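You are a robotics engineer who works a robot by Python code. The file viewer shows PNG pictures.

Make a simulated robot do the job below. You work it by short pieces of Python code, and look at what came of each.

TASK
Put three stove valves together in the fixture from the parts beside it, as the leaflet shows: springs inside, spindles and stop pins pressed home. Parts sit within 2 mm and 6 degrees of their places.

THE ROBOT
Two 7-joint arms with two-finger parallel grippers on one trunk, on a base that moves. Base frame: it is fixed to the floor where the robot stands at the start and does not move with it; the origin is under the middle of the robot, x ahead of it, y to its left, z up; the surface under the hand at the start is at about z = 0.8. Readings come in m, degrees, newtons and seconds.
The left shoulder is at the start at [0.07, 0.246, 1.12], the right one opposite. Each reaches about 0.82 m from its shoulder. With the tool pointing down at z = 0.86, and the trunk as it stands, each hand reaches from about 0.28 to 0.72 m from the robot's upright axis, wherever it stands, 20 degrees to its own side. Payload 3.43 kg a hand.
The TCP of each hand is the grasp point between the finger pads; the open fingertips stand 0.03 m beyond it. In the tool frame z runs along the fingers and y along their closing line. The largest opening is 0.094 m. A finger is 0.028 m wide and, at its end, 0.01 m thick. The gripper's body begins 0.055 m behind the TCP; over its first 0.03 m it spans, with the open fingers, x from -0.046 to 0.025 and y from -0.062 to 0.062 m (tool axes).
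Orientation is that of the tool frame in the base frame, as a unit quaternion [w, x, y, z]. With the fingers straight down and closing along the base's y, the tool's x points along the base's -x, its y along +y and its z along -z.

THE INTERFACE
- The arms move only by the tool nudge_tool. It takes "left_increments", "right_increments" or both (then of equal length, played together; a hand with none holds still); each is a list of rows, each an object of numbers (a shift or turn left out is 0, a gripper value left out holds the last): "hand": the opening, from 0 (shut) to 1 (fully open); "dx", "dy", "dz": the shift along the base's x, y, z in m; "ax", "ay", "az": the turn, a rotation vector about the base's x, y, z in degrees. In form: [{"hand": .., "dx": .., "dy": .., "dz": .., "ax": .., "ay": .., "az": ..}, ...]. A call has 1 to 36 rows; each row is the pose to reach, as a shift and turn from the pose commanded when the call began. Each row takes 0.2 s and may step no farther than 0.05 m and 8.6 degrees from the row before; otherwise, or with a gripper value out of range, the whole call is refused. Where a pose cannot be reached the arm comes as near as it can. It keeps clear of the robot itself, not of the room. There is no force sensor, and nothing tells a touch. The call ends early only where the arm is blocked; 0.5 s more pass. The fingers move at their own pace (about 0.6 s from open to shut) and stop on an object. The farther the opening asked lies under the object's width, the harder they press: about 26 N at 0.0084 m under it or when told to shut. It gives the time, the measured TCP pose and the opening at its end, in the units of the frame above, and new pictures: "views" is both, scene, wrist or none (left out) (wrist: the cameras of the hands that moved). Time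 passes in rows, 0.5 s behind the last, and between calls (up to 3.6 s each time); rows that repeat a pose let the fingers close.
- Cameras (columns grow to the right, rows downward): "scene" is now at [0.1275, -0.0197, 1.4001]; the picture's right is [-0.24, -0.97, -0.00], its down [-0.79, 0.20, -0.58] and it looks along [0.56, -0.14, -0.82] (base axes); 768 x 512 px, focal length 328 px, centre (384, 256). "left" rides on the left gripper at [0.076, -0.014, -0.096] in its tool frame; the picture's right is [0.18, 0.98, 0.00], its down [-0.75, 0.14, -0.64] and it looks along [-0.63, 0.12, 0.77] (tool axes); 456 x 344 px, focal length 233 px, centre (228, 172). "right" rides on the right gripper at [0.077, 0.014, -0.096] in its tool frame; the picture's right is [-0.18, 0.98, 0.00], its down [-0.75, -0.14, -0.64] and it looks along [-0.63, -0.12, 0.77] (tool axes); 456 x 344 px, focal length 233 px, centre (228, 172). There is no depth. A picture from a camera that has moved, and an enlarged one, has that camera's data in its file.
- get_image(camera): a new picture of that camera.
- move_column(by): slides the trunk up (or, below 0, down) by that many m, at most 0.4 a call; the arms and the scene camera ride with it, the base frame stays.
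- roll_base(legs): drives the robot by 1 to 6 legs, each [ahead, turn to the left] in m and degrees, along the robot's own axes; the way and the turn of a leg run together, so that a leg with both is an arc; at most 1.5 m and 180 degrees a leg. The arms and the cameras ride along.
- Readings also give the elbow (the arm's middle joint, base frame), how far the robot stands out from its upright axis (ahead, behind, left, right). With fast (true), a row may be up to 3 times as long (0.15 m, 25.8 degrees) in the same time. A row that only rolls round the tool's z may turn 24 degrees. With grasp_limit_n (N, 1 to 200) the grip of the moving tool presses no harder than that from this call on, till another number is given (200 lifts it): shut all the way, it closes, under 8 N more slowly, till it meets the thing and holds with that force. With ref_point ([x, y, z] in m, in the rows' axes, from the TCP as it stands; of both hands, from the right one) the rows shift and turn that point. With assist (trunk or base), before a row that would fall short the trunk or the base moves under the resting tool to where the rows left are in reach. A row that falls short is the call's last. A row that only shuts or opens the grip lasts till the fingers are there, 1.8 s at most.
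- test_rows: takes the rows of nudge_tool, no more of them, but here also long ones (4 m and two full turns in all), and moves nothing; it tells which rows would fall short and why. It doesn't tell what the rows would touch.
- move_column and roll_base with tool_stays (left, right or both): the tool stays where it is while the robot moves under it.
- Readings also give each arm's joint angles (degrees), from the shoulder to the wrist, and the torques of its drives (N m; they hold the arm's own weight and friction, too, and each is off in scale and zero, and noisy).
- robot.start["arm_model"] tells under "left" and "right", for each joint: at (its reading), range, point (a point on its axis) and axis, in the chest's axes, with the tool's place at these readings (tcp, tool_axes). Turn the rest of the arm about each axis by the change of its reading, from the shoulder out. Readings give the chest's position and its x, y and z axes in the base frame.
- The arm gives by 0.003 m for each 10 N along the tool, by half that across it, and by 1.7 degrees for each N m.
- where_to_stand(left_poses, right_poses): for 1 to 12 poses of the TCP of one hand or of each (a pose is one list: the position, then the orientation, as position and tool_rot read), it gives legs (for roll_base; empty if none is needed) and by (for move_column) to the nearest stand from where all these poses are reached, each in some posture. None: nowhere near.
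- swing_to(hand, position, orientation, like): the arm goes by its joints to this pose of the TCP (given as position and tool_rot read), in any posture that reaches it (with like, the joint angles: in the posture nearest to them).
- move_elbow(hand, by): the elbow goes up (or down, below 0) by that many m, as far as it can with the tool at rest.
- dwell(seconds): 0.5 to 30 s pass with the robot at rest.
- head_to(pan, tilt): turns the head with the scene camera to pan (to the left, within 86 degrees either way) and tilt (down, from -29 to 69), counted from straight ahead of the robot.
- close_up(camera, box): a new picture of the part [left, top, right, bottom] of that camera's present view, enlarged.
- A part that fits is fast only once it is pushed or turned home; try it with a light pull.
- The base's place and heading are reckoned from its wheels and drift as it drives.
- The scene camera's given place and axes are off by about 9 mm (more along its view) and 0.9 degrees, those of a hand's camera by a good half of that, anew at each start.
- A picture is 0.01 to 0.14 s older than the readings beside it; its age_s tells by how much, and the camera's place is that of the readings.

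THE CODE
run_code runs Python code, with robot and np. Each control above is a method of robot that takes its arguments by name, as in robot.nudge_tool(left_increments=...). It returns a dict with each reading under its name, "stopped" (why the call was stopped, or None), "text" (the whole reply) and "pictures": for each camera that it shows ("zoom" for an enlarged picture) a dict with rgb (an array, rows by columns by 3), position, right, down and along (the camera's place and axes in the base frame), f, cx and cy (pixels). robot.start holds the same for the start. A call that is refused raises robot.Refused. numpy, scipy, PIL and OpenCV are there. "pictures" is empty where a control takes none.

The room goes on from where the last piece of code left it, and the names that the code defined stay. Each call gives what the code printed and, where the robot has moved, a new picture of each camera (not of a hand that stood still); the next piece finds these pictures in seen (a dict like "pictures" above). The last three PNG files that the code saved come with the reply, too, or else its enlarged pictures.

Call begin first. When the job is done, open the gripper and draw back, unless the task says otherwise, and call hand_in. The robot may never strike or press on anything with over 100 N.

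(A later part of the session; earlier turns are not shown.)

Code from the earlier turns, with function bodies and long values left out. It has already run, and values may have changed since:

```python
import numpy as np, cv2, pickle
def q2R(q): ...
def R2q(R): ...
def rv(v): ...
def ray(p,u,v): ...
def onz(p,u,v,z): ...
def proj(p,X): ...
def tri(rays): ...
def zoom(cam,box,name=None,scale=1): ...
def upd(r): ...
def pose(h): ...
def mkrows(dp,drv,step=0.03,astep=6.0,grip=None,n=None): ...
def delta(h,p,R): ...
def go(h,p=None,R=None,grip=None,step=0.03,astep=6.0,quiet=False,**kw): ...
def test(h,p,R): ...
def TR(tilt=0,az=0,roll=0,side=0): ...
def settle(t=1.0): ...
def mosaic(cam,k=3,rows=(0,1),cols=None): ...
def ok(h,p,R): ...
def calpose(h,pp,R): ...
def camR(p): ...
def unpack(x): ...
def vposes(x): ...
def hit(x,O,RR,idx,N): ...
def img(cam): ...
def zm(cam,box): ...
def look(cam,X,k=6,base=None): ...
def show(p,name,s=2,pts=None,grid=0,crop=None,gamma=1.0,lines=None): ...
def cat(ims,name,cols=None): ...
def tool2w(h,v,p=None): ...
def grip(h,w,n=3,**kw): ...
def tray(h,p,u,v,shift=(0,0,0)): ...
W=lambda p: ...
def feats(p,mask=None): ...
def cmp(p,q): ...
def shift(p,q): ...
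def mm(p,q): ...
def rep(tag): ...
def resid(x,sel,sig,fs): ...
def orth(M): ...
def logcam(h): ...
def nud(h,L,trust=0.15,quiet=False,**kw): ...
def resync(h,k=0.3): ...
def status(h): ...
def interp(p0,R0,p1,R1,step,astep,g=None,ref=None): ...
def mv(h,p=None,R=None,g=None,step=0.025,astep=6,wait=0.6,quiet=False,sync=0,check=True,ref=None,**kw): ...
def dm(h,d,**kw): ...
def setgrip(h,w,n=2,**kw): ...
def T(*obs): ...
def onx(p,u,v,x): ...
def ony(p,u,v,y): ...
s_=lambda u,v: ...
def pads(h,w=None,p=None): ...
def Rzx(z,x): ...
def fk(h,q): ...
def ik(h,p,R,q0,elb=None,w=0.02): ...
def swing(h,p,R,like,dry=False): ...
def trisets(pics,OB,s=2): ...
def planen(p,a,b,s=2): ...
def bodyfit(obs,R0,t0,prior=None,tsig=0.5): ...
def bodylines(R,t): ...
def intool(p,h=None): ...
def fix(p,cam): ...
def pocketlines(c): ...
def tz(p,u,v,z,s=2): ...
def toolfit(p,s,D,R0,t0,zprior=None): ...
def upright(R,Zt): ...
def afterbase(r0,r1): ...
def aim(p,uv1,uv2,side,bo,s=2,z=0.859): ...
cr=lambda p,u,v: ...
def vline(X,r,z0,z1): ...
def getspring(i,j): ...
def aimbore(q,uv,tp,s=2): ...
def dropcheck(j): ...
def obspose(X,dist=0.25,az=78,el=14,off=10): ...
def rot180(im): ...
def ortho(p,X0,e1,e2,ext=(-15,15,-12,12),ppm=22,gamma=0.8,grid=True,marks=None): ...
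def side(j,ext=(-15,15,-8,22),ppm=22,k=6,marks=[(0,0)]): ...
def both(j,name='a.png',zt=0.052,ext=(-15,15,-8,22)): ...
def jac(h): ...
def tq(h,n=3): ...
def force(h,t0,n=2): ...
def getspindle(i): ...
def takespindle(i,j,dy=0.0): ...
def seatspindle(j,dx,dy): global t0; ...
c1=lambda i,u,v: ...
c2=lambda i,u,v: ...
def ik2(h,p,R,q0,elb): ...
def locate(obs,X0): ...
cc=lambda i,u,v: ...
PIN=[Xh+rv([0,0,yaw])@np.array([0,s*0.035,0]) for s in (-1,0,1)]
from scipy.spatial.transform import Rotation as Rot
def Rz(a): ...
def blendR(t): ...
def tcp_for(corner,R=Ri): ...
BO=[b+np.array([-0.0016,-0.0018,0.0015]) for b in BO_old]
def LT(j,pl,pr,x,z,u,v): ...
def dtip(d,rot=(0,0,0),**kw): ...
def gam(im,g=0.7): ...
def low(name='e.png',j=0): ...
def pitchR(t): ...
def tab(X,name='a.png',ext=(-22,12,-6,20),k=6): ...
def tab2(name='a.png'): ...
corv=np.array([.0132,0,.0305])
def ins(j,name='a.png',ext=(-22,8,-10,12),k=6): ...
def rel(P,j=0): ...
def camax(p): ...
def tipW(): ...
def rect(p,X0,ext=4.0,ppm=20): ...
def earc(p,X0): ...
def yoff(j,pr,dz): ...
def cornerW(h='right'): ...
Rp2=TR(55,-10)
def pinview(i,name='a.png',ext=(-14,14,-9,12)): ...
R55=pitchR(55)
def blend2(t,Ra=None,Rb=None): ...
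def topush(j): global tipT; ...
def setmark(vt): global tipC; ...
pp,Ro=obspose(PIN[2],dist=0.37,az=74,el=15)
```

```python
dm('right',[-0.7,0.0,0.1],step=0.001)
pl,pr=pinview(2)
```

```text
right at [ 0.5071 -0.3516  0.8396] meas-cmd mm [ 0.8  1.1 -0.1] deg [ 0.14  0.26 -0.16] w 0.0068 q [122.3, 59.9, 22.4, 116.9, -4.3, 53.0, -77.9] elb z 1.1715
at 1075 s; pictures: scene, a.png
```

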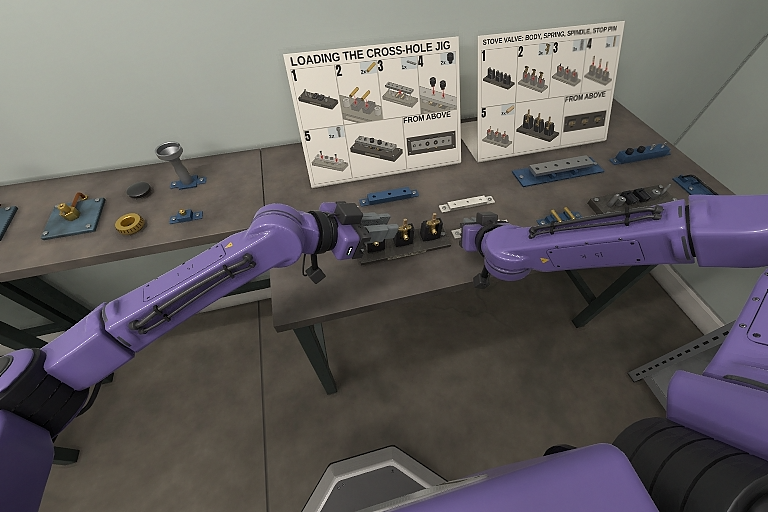

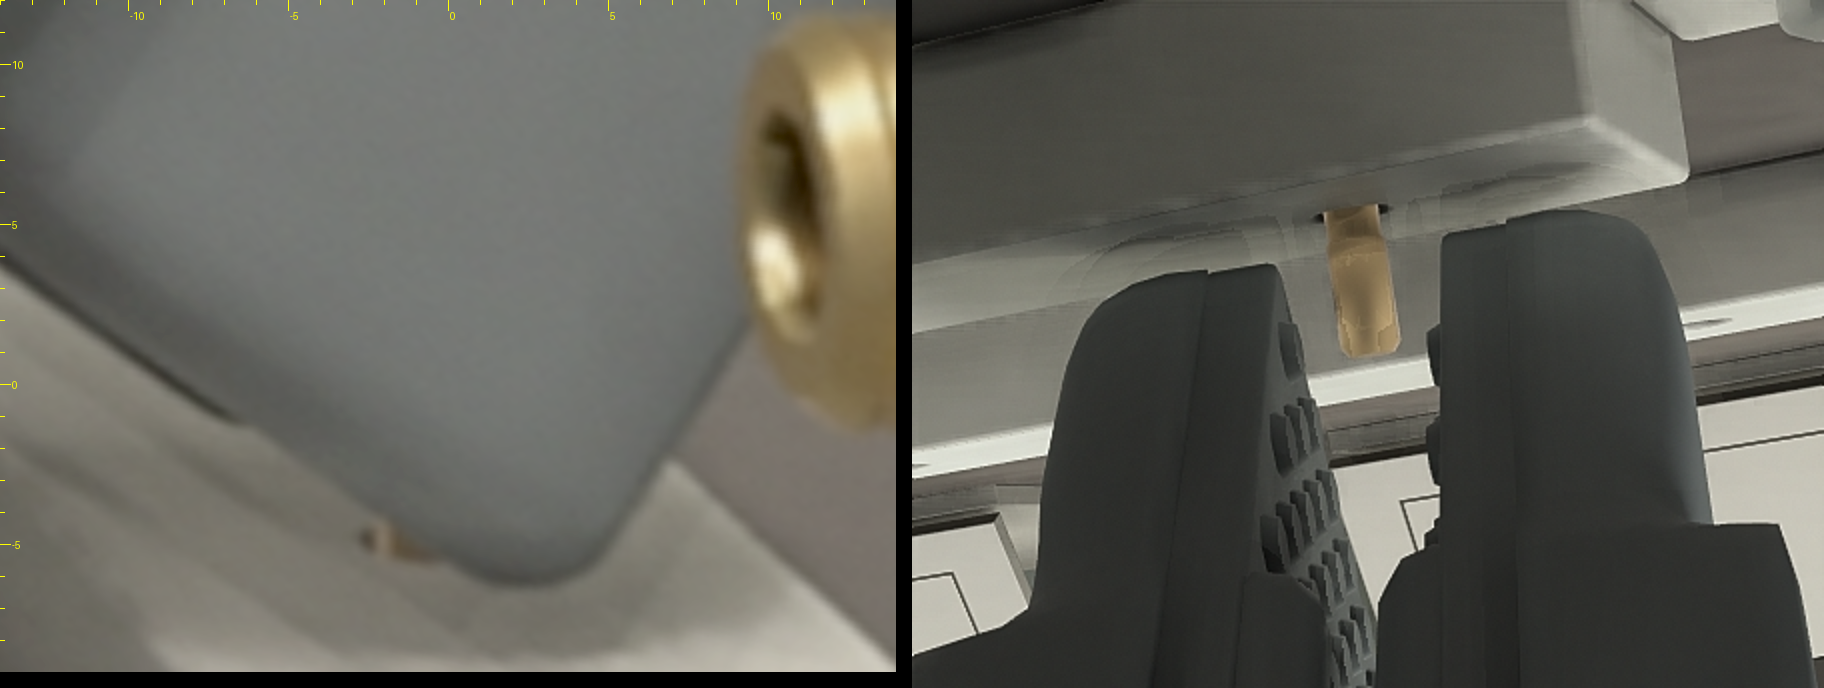

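```python
setgrip('right',0.0,5,grasp_limit_n=15)
status('right')
pl,pr=pinview(2,'b.png')
dm('right',[0,0,9],step=0.001)
pl,pr=pinview(2)
```

```text
right at [ 0.5068 -0.3517  0.8395] meas-cmd mm [ 0.5  1.  -0.2] deg [ 0.07  0.11 -0.06] w 0.0021 q [122.2, 60.0, 22.4, 117.0, -4.8, 53.1, -77.7] elb z 1.17
right at [ 0.5061 -0.3523  0.8491] meas-cmd mm [-0.2  0.4  0.4] deg [ 0.07  0.11 -0.06] w 0.0021 q [124.6, 60.5, 21.5, 117.9, -3.2, 53.0, -79.1] elb z 1.1759
at 1079 s; pictures: scene, right, b.png, a.png
```

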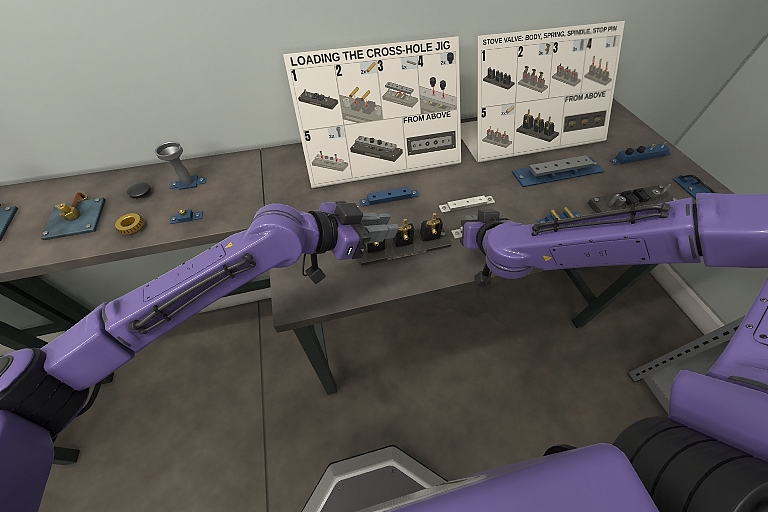

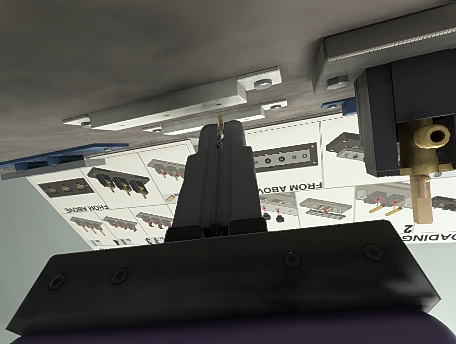

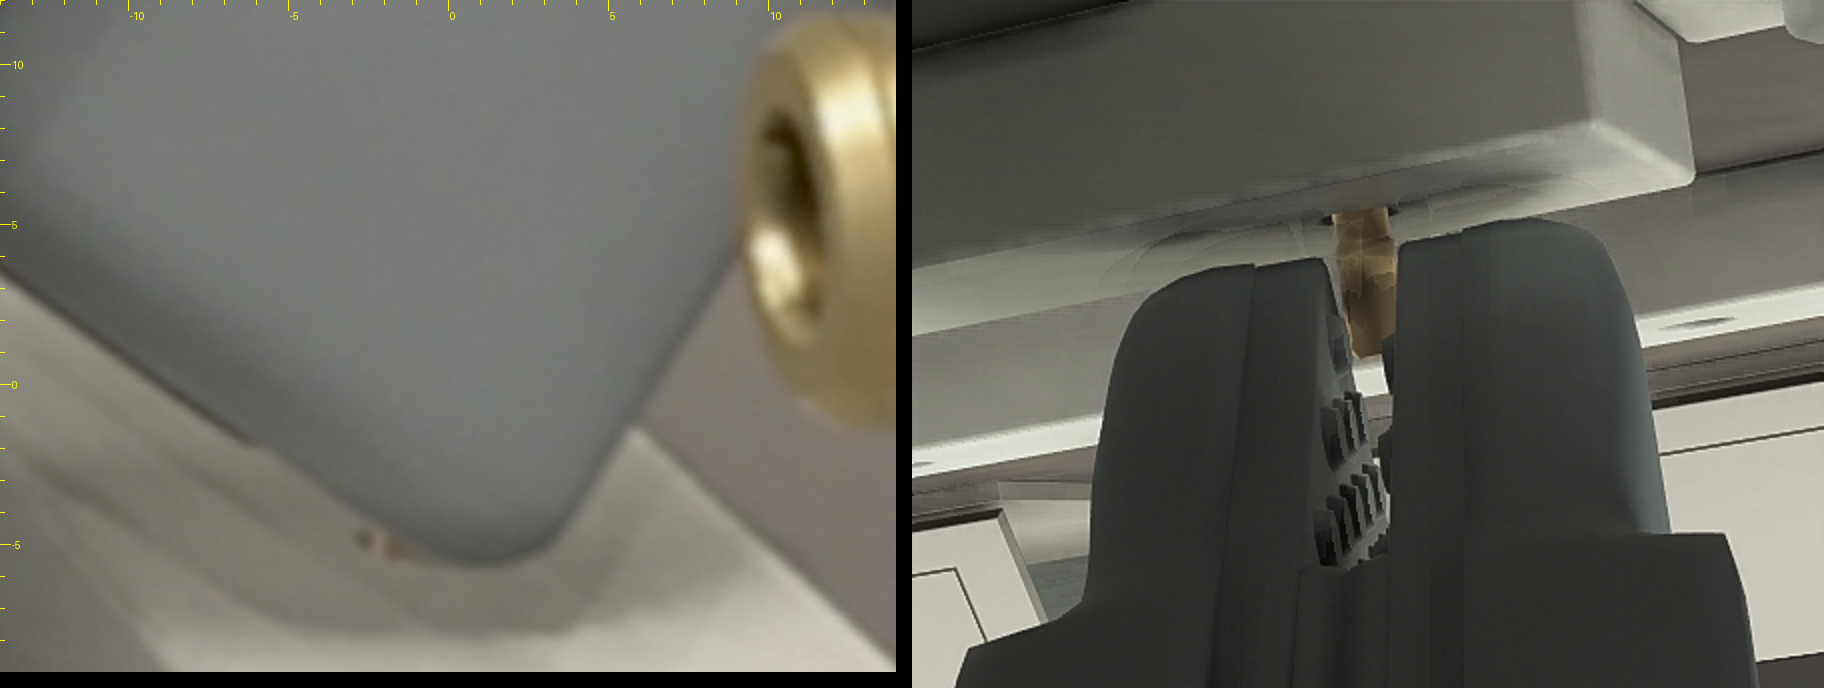

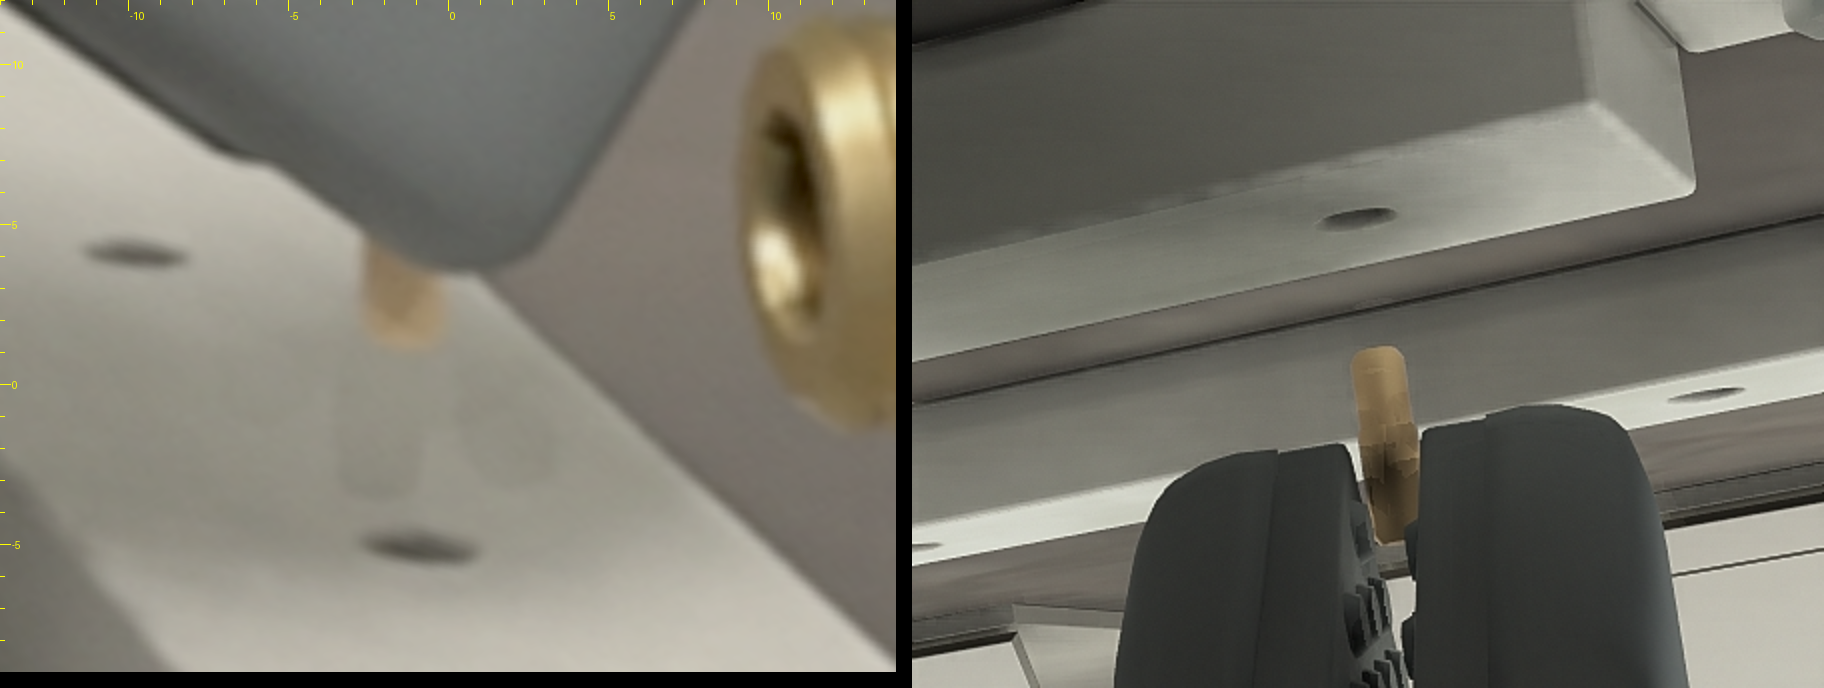

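```python
pp,Ro=obspose(BO[2]+np.array([-0.003,0,.003]),dist=0.28)
print(test('left',pp,Ro))
mv('left',pp,Ro,step=0.02)
mv('right',[0.505,-0.36,0.925],Rp2,step=0.02)
mv('right',[0.505,-0.37,0.93],blend2(1/3),astep=7)
mv('right',[0.50,-0.36,0.93],blend2(2/3),astep=7)
mv('right',[0.47,-0.33,0.93],R55,astep=7)
tipT=corv+0.0044*np.array([np.sin(np.radians(55)),0,np.cos(np.radians(55))])
R55b=Rot.from_euler('z',2,degrees=True).as_matrix()@R55
mv('right',BO[2]+[-0.032,0,0.045]-R55b@tipT,R55b)
mv('right',BO[2]+[-0.013,0,0.006]-R55b@tipT,R55b,step=0.01)
pl,pr=ins(2)
```

```text
every row is in reach
left at [0.5029 0.0176 0.962 ] meas-cmd mm [-0.5 -0.6 -0.7] deg [-0.15 -0.11 -0.23] w 0.0199 q [58.4, 41.8, 118.1, 97.9, -58.1, -50.3, -32.0] elb z 1.0023
right at [ 0.504  -0.3591  0.9251] meas-cmd mm [-1.   0.9  0.1] deg [ 0.12  0.11 -0.16] w 0.0021 q [145.6, 63.9, 13.0, 123.4, 12.5, 50.8, -92.7] elb z 1.2046
right at [ 0.5055 -0.3692  0.9304] meas-cmd mm [0.5 0.8 0.4] deg [-0.2   0.12  0.28] w 0.0021 q [140.8, 75.4, 25.3, 120.4, 30.2, 51.8, -62.0] elb z 1.1635
right at [ 0.4992 -0.3601  0.9306] meas-cmd mm [-0.8 -0.1  0.6] deg [-0.12  0.13  0.26] w 0.0021 q [133.4, 76.6, 36.3, 118.8, 42.2, 56.1, -16.9] elb z 1.1524
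right at [ 0.4692 -0.3296  0.9312] meas-cmd mm [-0.8  0.4  1.2] deg [ 0.11 -0.02  0.03] w 0.0021 q [129.5, 78.4, 43.5, 123.2, 47.0, 64.6, 34.9] elb z 1.1454
right at [ 0.4606 -0.1299  0.9244] meas-cmd mm [ 1.6  2.  -0. ] deg [-0.08  0.09 -0.22] w 0.0021 q [117.0, 42.1, 56.7, 123.2, 41.1, 72.2, 68.6] elb z 1.2023
right at [ 0.4802 -0.1313  0.885 ] meas-cmd mm [ 2.2  0.6 -0.4] deg [-0.08  0.09 -0.22] w 0.0021 q [111.3, 39.8, 55.2, 118.2, 37.1, 68.2, 71.2] elb z 1.183
at 1097 s; pictures: scene, right, left, a.png
```

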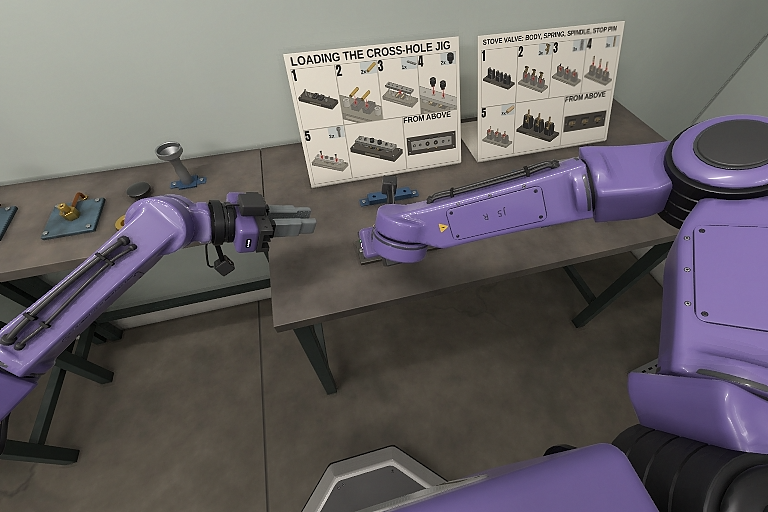

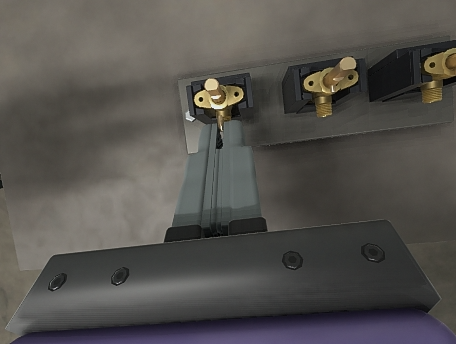

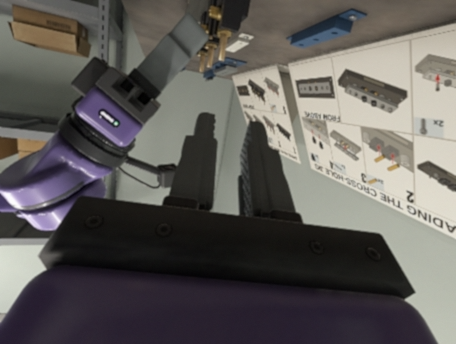

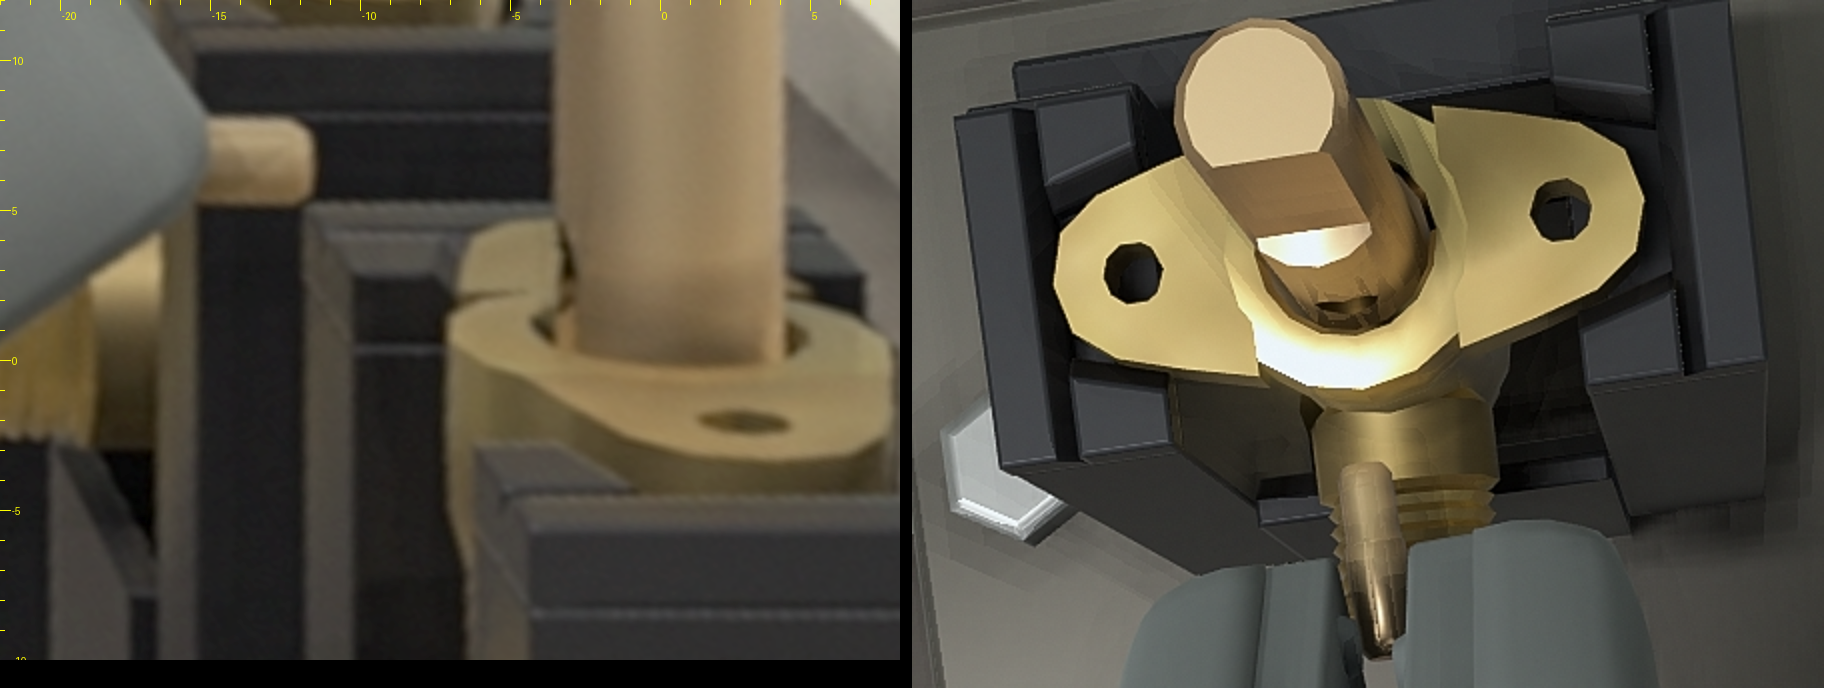

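```python
tp,e=LT(2,pl,pr,-11.6,6.65,454,466); print('tip',tp,e)
print('hole',LT(2,pl,pr,-3.2,3.05,435,306))
Wt=onz(pr,454/2,466/2,BO[2][2]+tp[2]/1000)
Wb=onz(pr,469/2,645/2,BO[2][2]+tp[2]/1000); print(rel(Wt,2),rel(Wb,2),'heading',np.degrees(np.arctan2(*(Wt-Wb)[[1,0]])))
pf=img('right'); tipC=camax(pf).T@(Wt-np.array(pf['position']))
d=yoff(2,pr,5.6)
dtip([3.5,-d[1]*1000,-3.4],step=0.0015)
dtip([3.0,0,0],step=0.001)
pl,pr=ins(2)
d=yoff(2,pr,2.1)
```

```text
tip [-12.12   0.32   6.66] [0.46 0.46]
hole (array([-3.82,  0.78,  3.16]), array([0.46, 0.46]))
[-12.59   0.25   6.66] [-21.05   0.52   6.66] heading -1.8511748304174729
tip-axis mm [-11.81  -0.43   5.6 ] span 21.45 yaw 0.1 score 9.3 7.0
right at [ 0.4813 -0.1301  0.8838] meas-cmd mm [-0.2  1.4  1.8] deg [-0.08  0.09 -0.22] w 0.0021 q [110.8, 39.4, 55.2, 117.4, 37.1, 67.8, 71.2] elb z 1.1839
right at [ 0.4838 -0.1307  0.8829] meas-cmd mm [-0.7  0.8  0.9] deg [-0.08  0.09 -0.22] w 0.0021 q [110.6, 39.3, 55.3, 116.8, 37.3, 67.5, 71.0] elb z 1.1812
tip-axis mm [-6.11 -0.47  2.1 ] span 21.35 yaw 0.1 score 9.2 6.9
at 1101 s; pictures: scene, right, a.png
```

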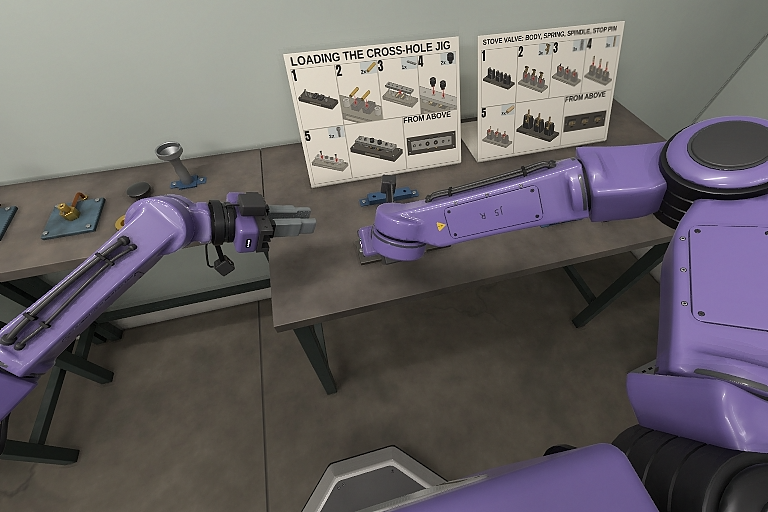

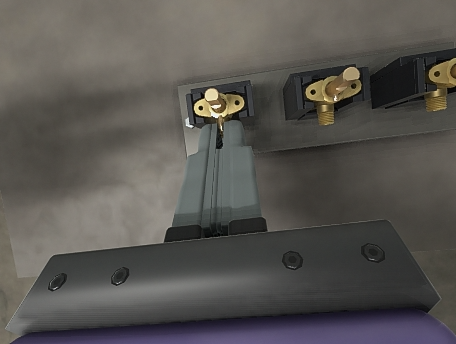

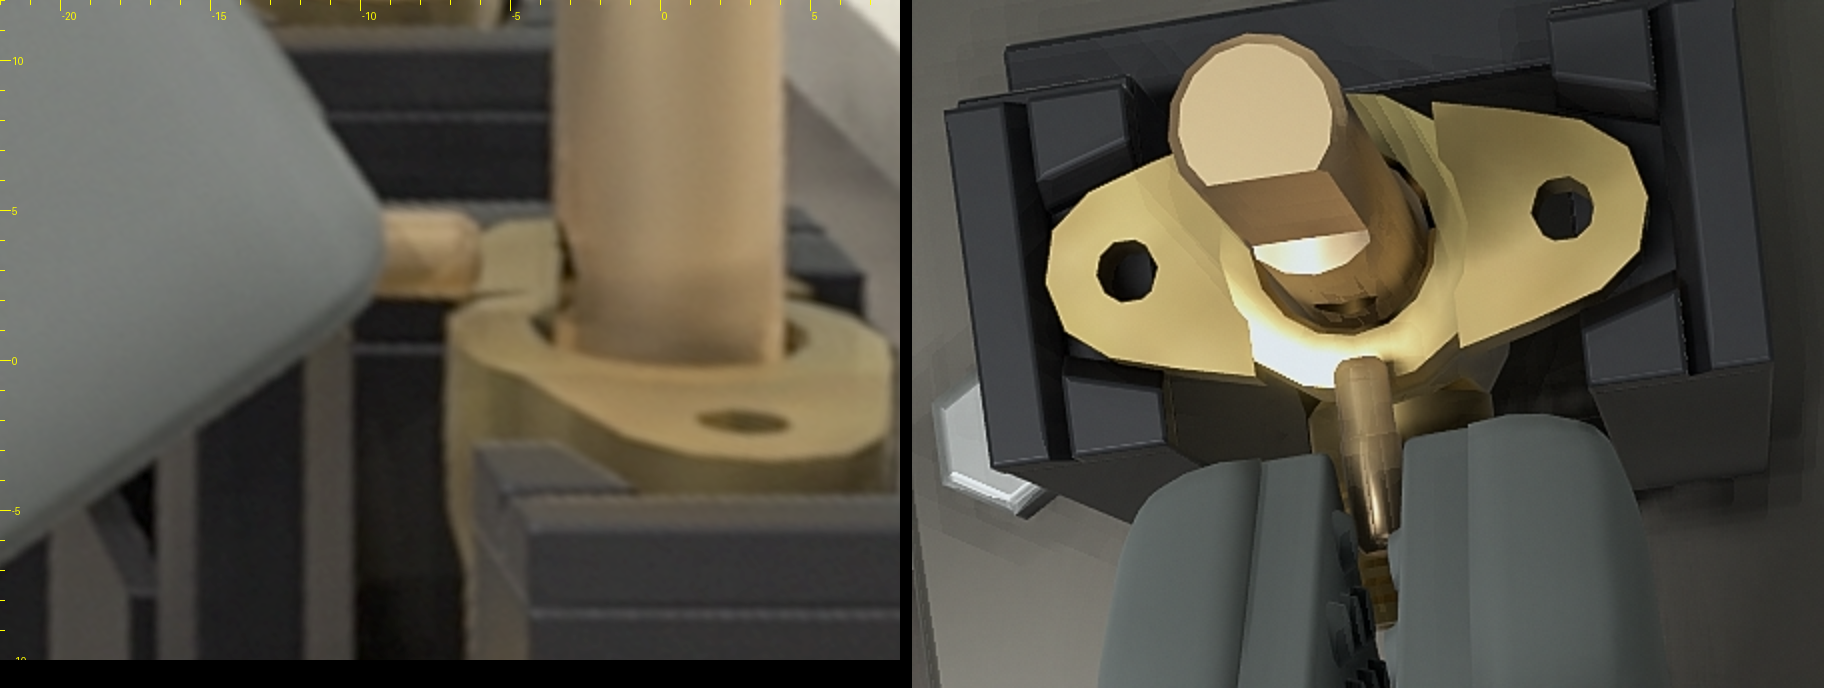

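```python
dtip([2.0,0.45,-0.4],step=0.0008)
pl,pr=ins(2)
d=yoff(2,pr,2.1)
```

```text
right at [ 0.4865 -0.1309  0.8814] meas-cmd mm [-0.   0.2 -0.2] deg [-0.08  0.09 -0.22] w 0.0021 q [110.5, 39.0, 55.4, 116.2, 37.6, 67.3, 70.7] elb z 1.1824
tip-axis mm [-3.66 -0.21  2.1 ] span 21.4 yaw 0.1 score 9.6 7.2
at 1102 s; pictures: scene, a.png
```

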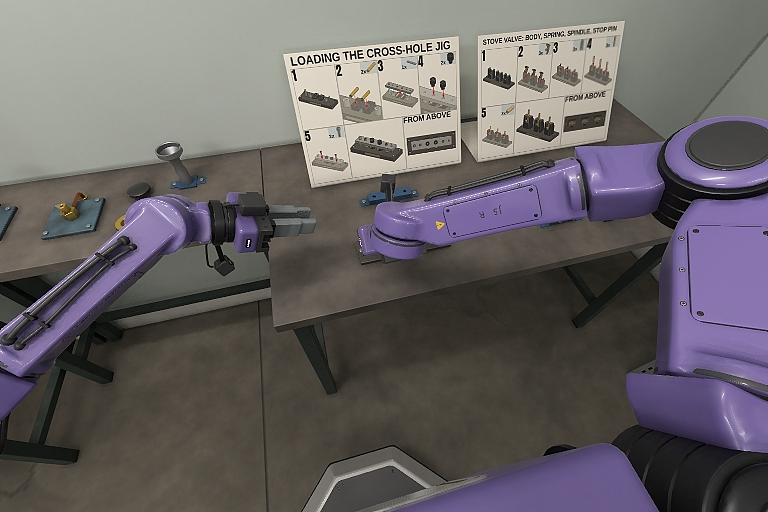

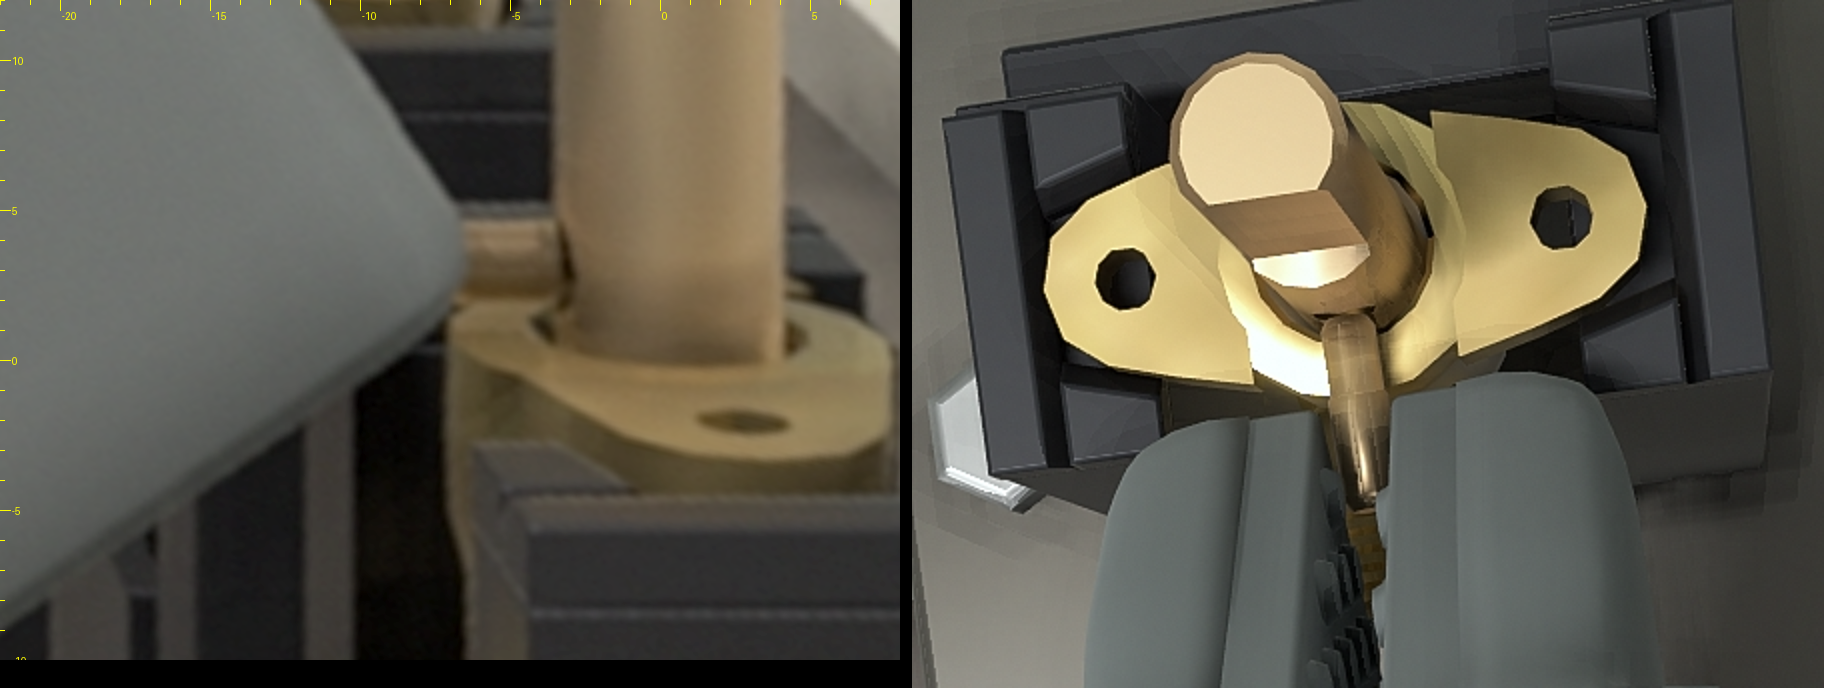

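```python
t0=tq('right')
dtip([2.0,0.2,-0.2],step=0.0007)
print(force('right',t0))
pl,pr=ins(2)
d=yoff(2,pr,2.1)
```

```text
right at [ 0.489  -0.1318  0.8822] meas-cmd mm [ 0.5 -0.9  0.8] deg [ 0.03 -0.17 -0.19] w 0.0021 q [110.3, 38.8, 55.5, 115.9, 37.7, 67.2, 70.6] elb z 1.1803
[ 0.9  0.2 -0.5]
tip-axis mm [-2.18  0.24  2.1 ] span 21.4 yaw 0.1 score 9.6 7.2
at 1106 s; pictures: scene, a.png
```

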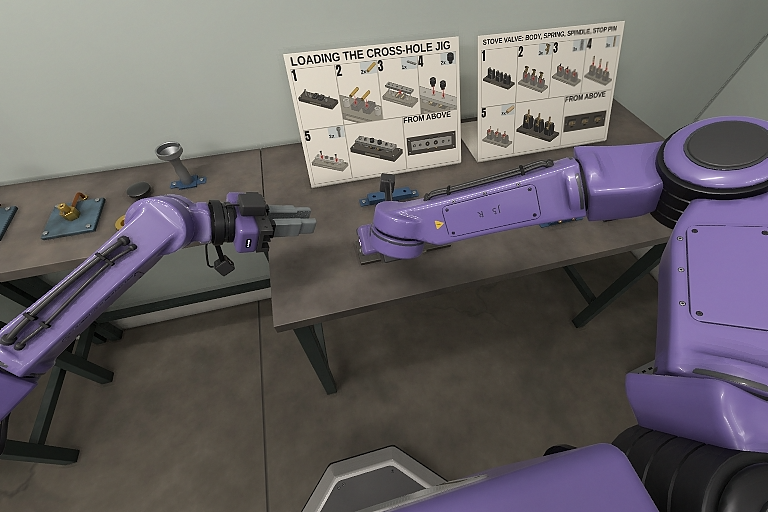

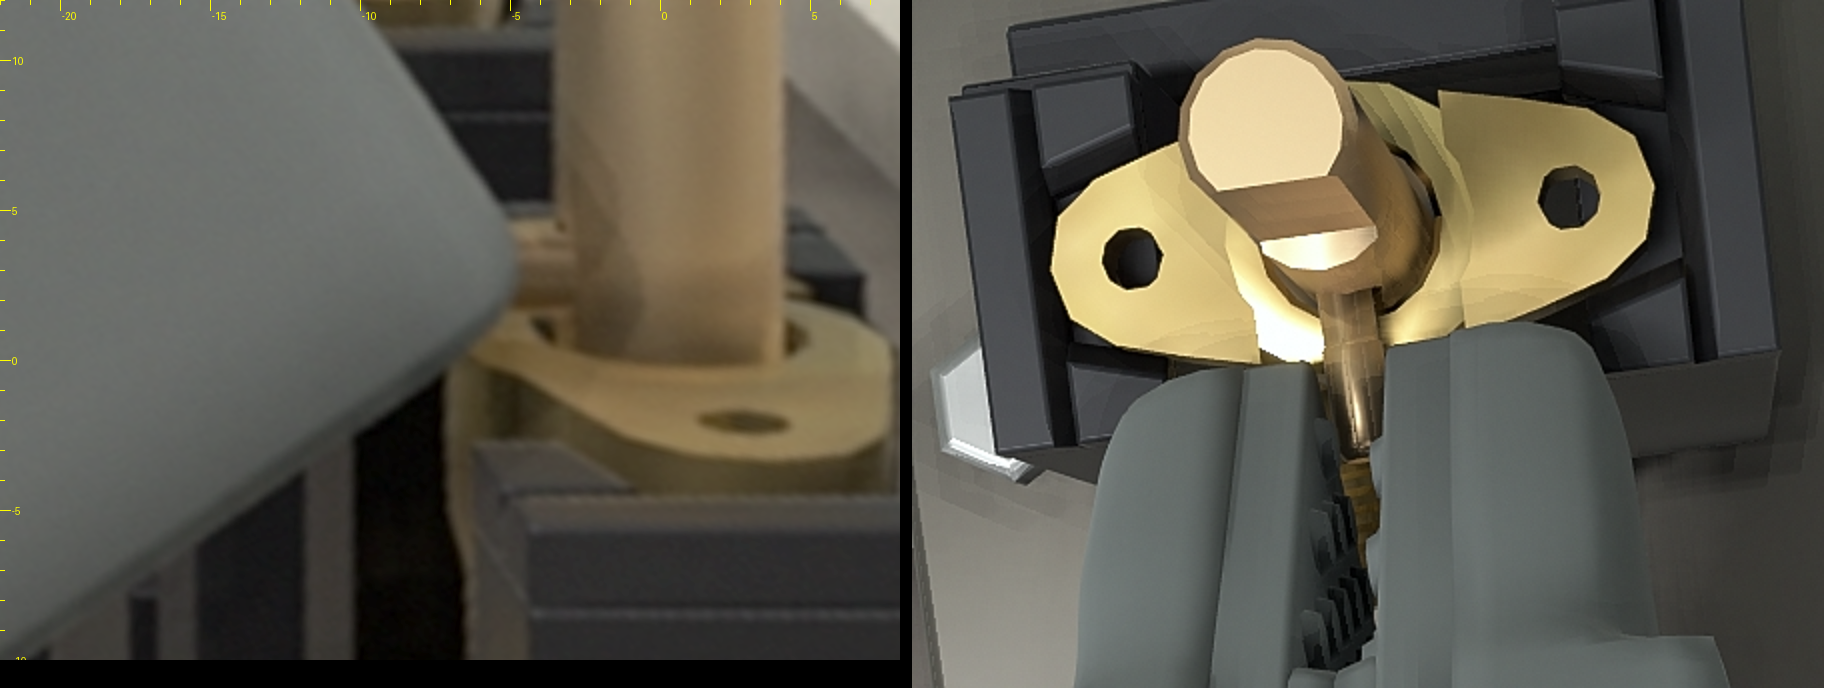

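```python
dtip([2.4,-0.1,0.0],step=0.0007)
print(force('right',t0))
pl,pr=ins(2)
d=yoff(2,pr,2.1)
```

```text
right at [ 0.4909 -0.1302  0.8823] meas-cmd mm [-0.   0.8  0.9] deg [ 0.11 -0.06 -0.04] w 0.0021 q [110.2, 38.7, 55.5, 115.4, 37.9, 67.0, 70.4] elb z 1.1771
[ 0.8  0.8 -0.9]
tip-axis mm [-0.    0.26  2.1 ] span 21.45 yaw 0.3 score 9.6 7.6
at 1109 s; pictures: scene, a.png
```

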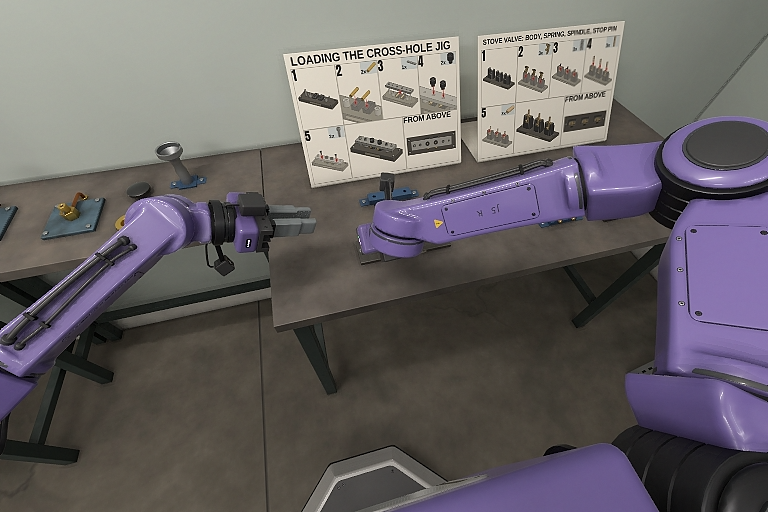

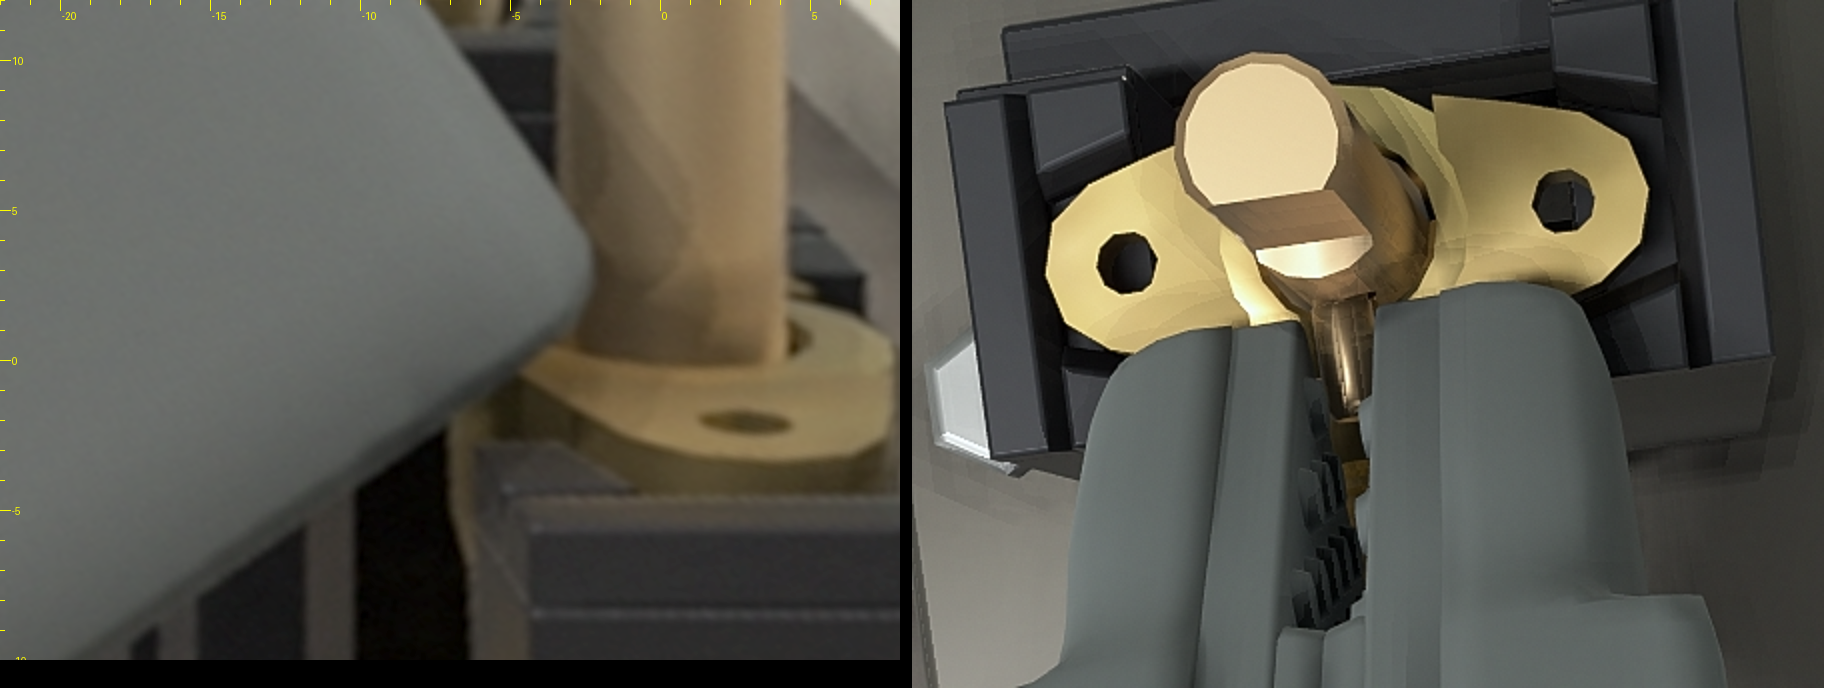

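```python
setgrip('right',0.008,3)
dtip([-2.0,0,0.6],step=0.0008)
dtip([-10,0,2],step=0.002)
pl,pr=ins(2)
```

```text
right at [ 0.4888 -0.1293  0.881 ] meas-cmd mm [-0.1  1.7 -1. ] deg [ 0.03  0.09 -0.19] w 0.0085 q [110.3, 38.8, 55.5, 115.8, 37.8, 67.2, 70.6] elb z 1.1822
right at [ 0.4787 -0.128   0.8857] meas-cmd mm [-0.2  3.   1.7] deg [-0.11 -0.06 -0.11] w 0.0085 q [111.2, 39.5, 55.3, 118.0, 37.2, 68.3, 71.3] elb z 1.1832
at 1115 s; pictures: scene, right, a.png
```

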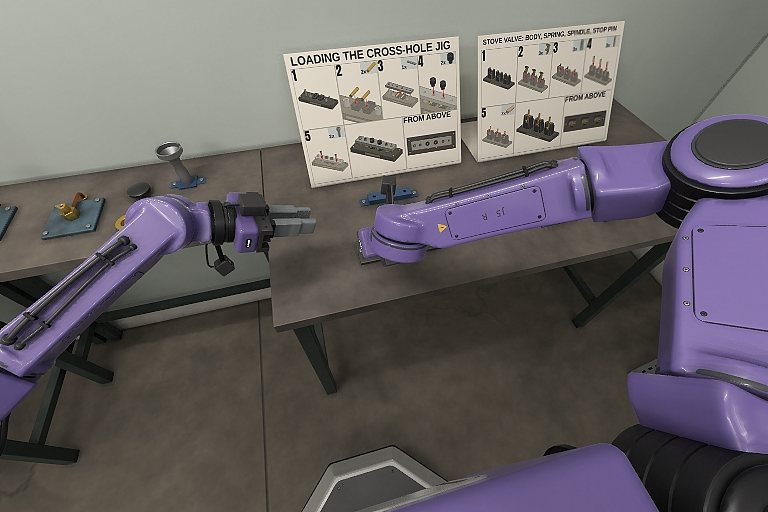

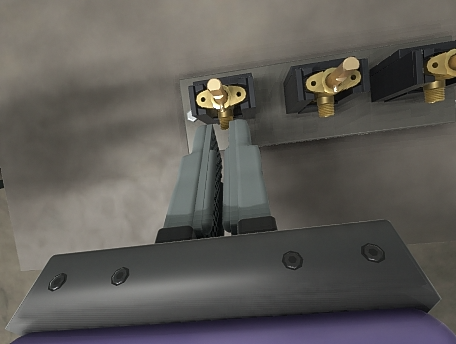

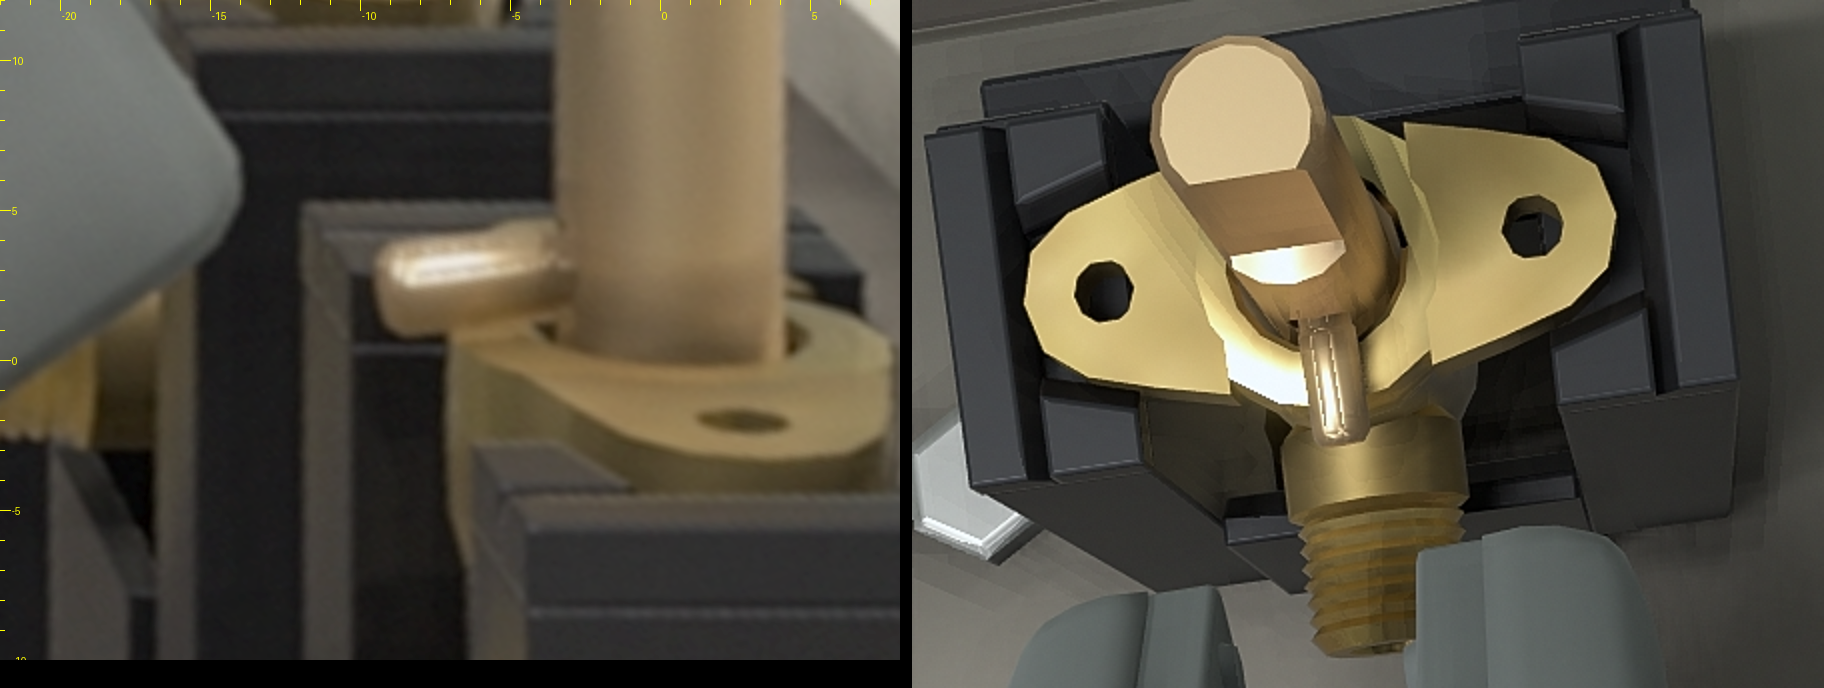

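```python
topush(2)
setmark([.0132,0,.0305])
pl,pr=ins(2,k=5)
d=yoff(2,pr,1.0)
```

```text
right at [ 0.4699 -0.1314  0.8933] meas-cmd mm [0.5 0.4 1.9] deg [-0.11 -0.06 -0.11] w 0.0006 q [112.6, 40.5, 55.2, 120.3, 37.1, 69.4, 71.4] elb z 1.1859
right at [ 0.4844 -0.1294  0.9052] meas-cmd mm [-0.1  1.4  0.7] deg [ 0.11 -0.11  0.11] w 0.0006 q [109.9, 30.8, 61.4, 91.8, 82.4, 85.6, 28.9] elb z 1.1872
right at [ 0.4965 -0.1286  0.8917] meas-cmd mm [-0.5  0.2 -0.8] deg [ 0.11 -0.11  0.11] w 0.0006 q [107.9, 29.0, 61.3, 87.9, 82.6, 84.8, 27.4] elb z 1.1789
tip-axis mm [-12.09   0.84   1.  ] span 21.9 yaw 0.3 score 10.2 5.3
at 1121 s; pictures: scene, right, a.png
```

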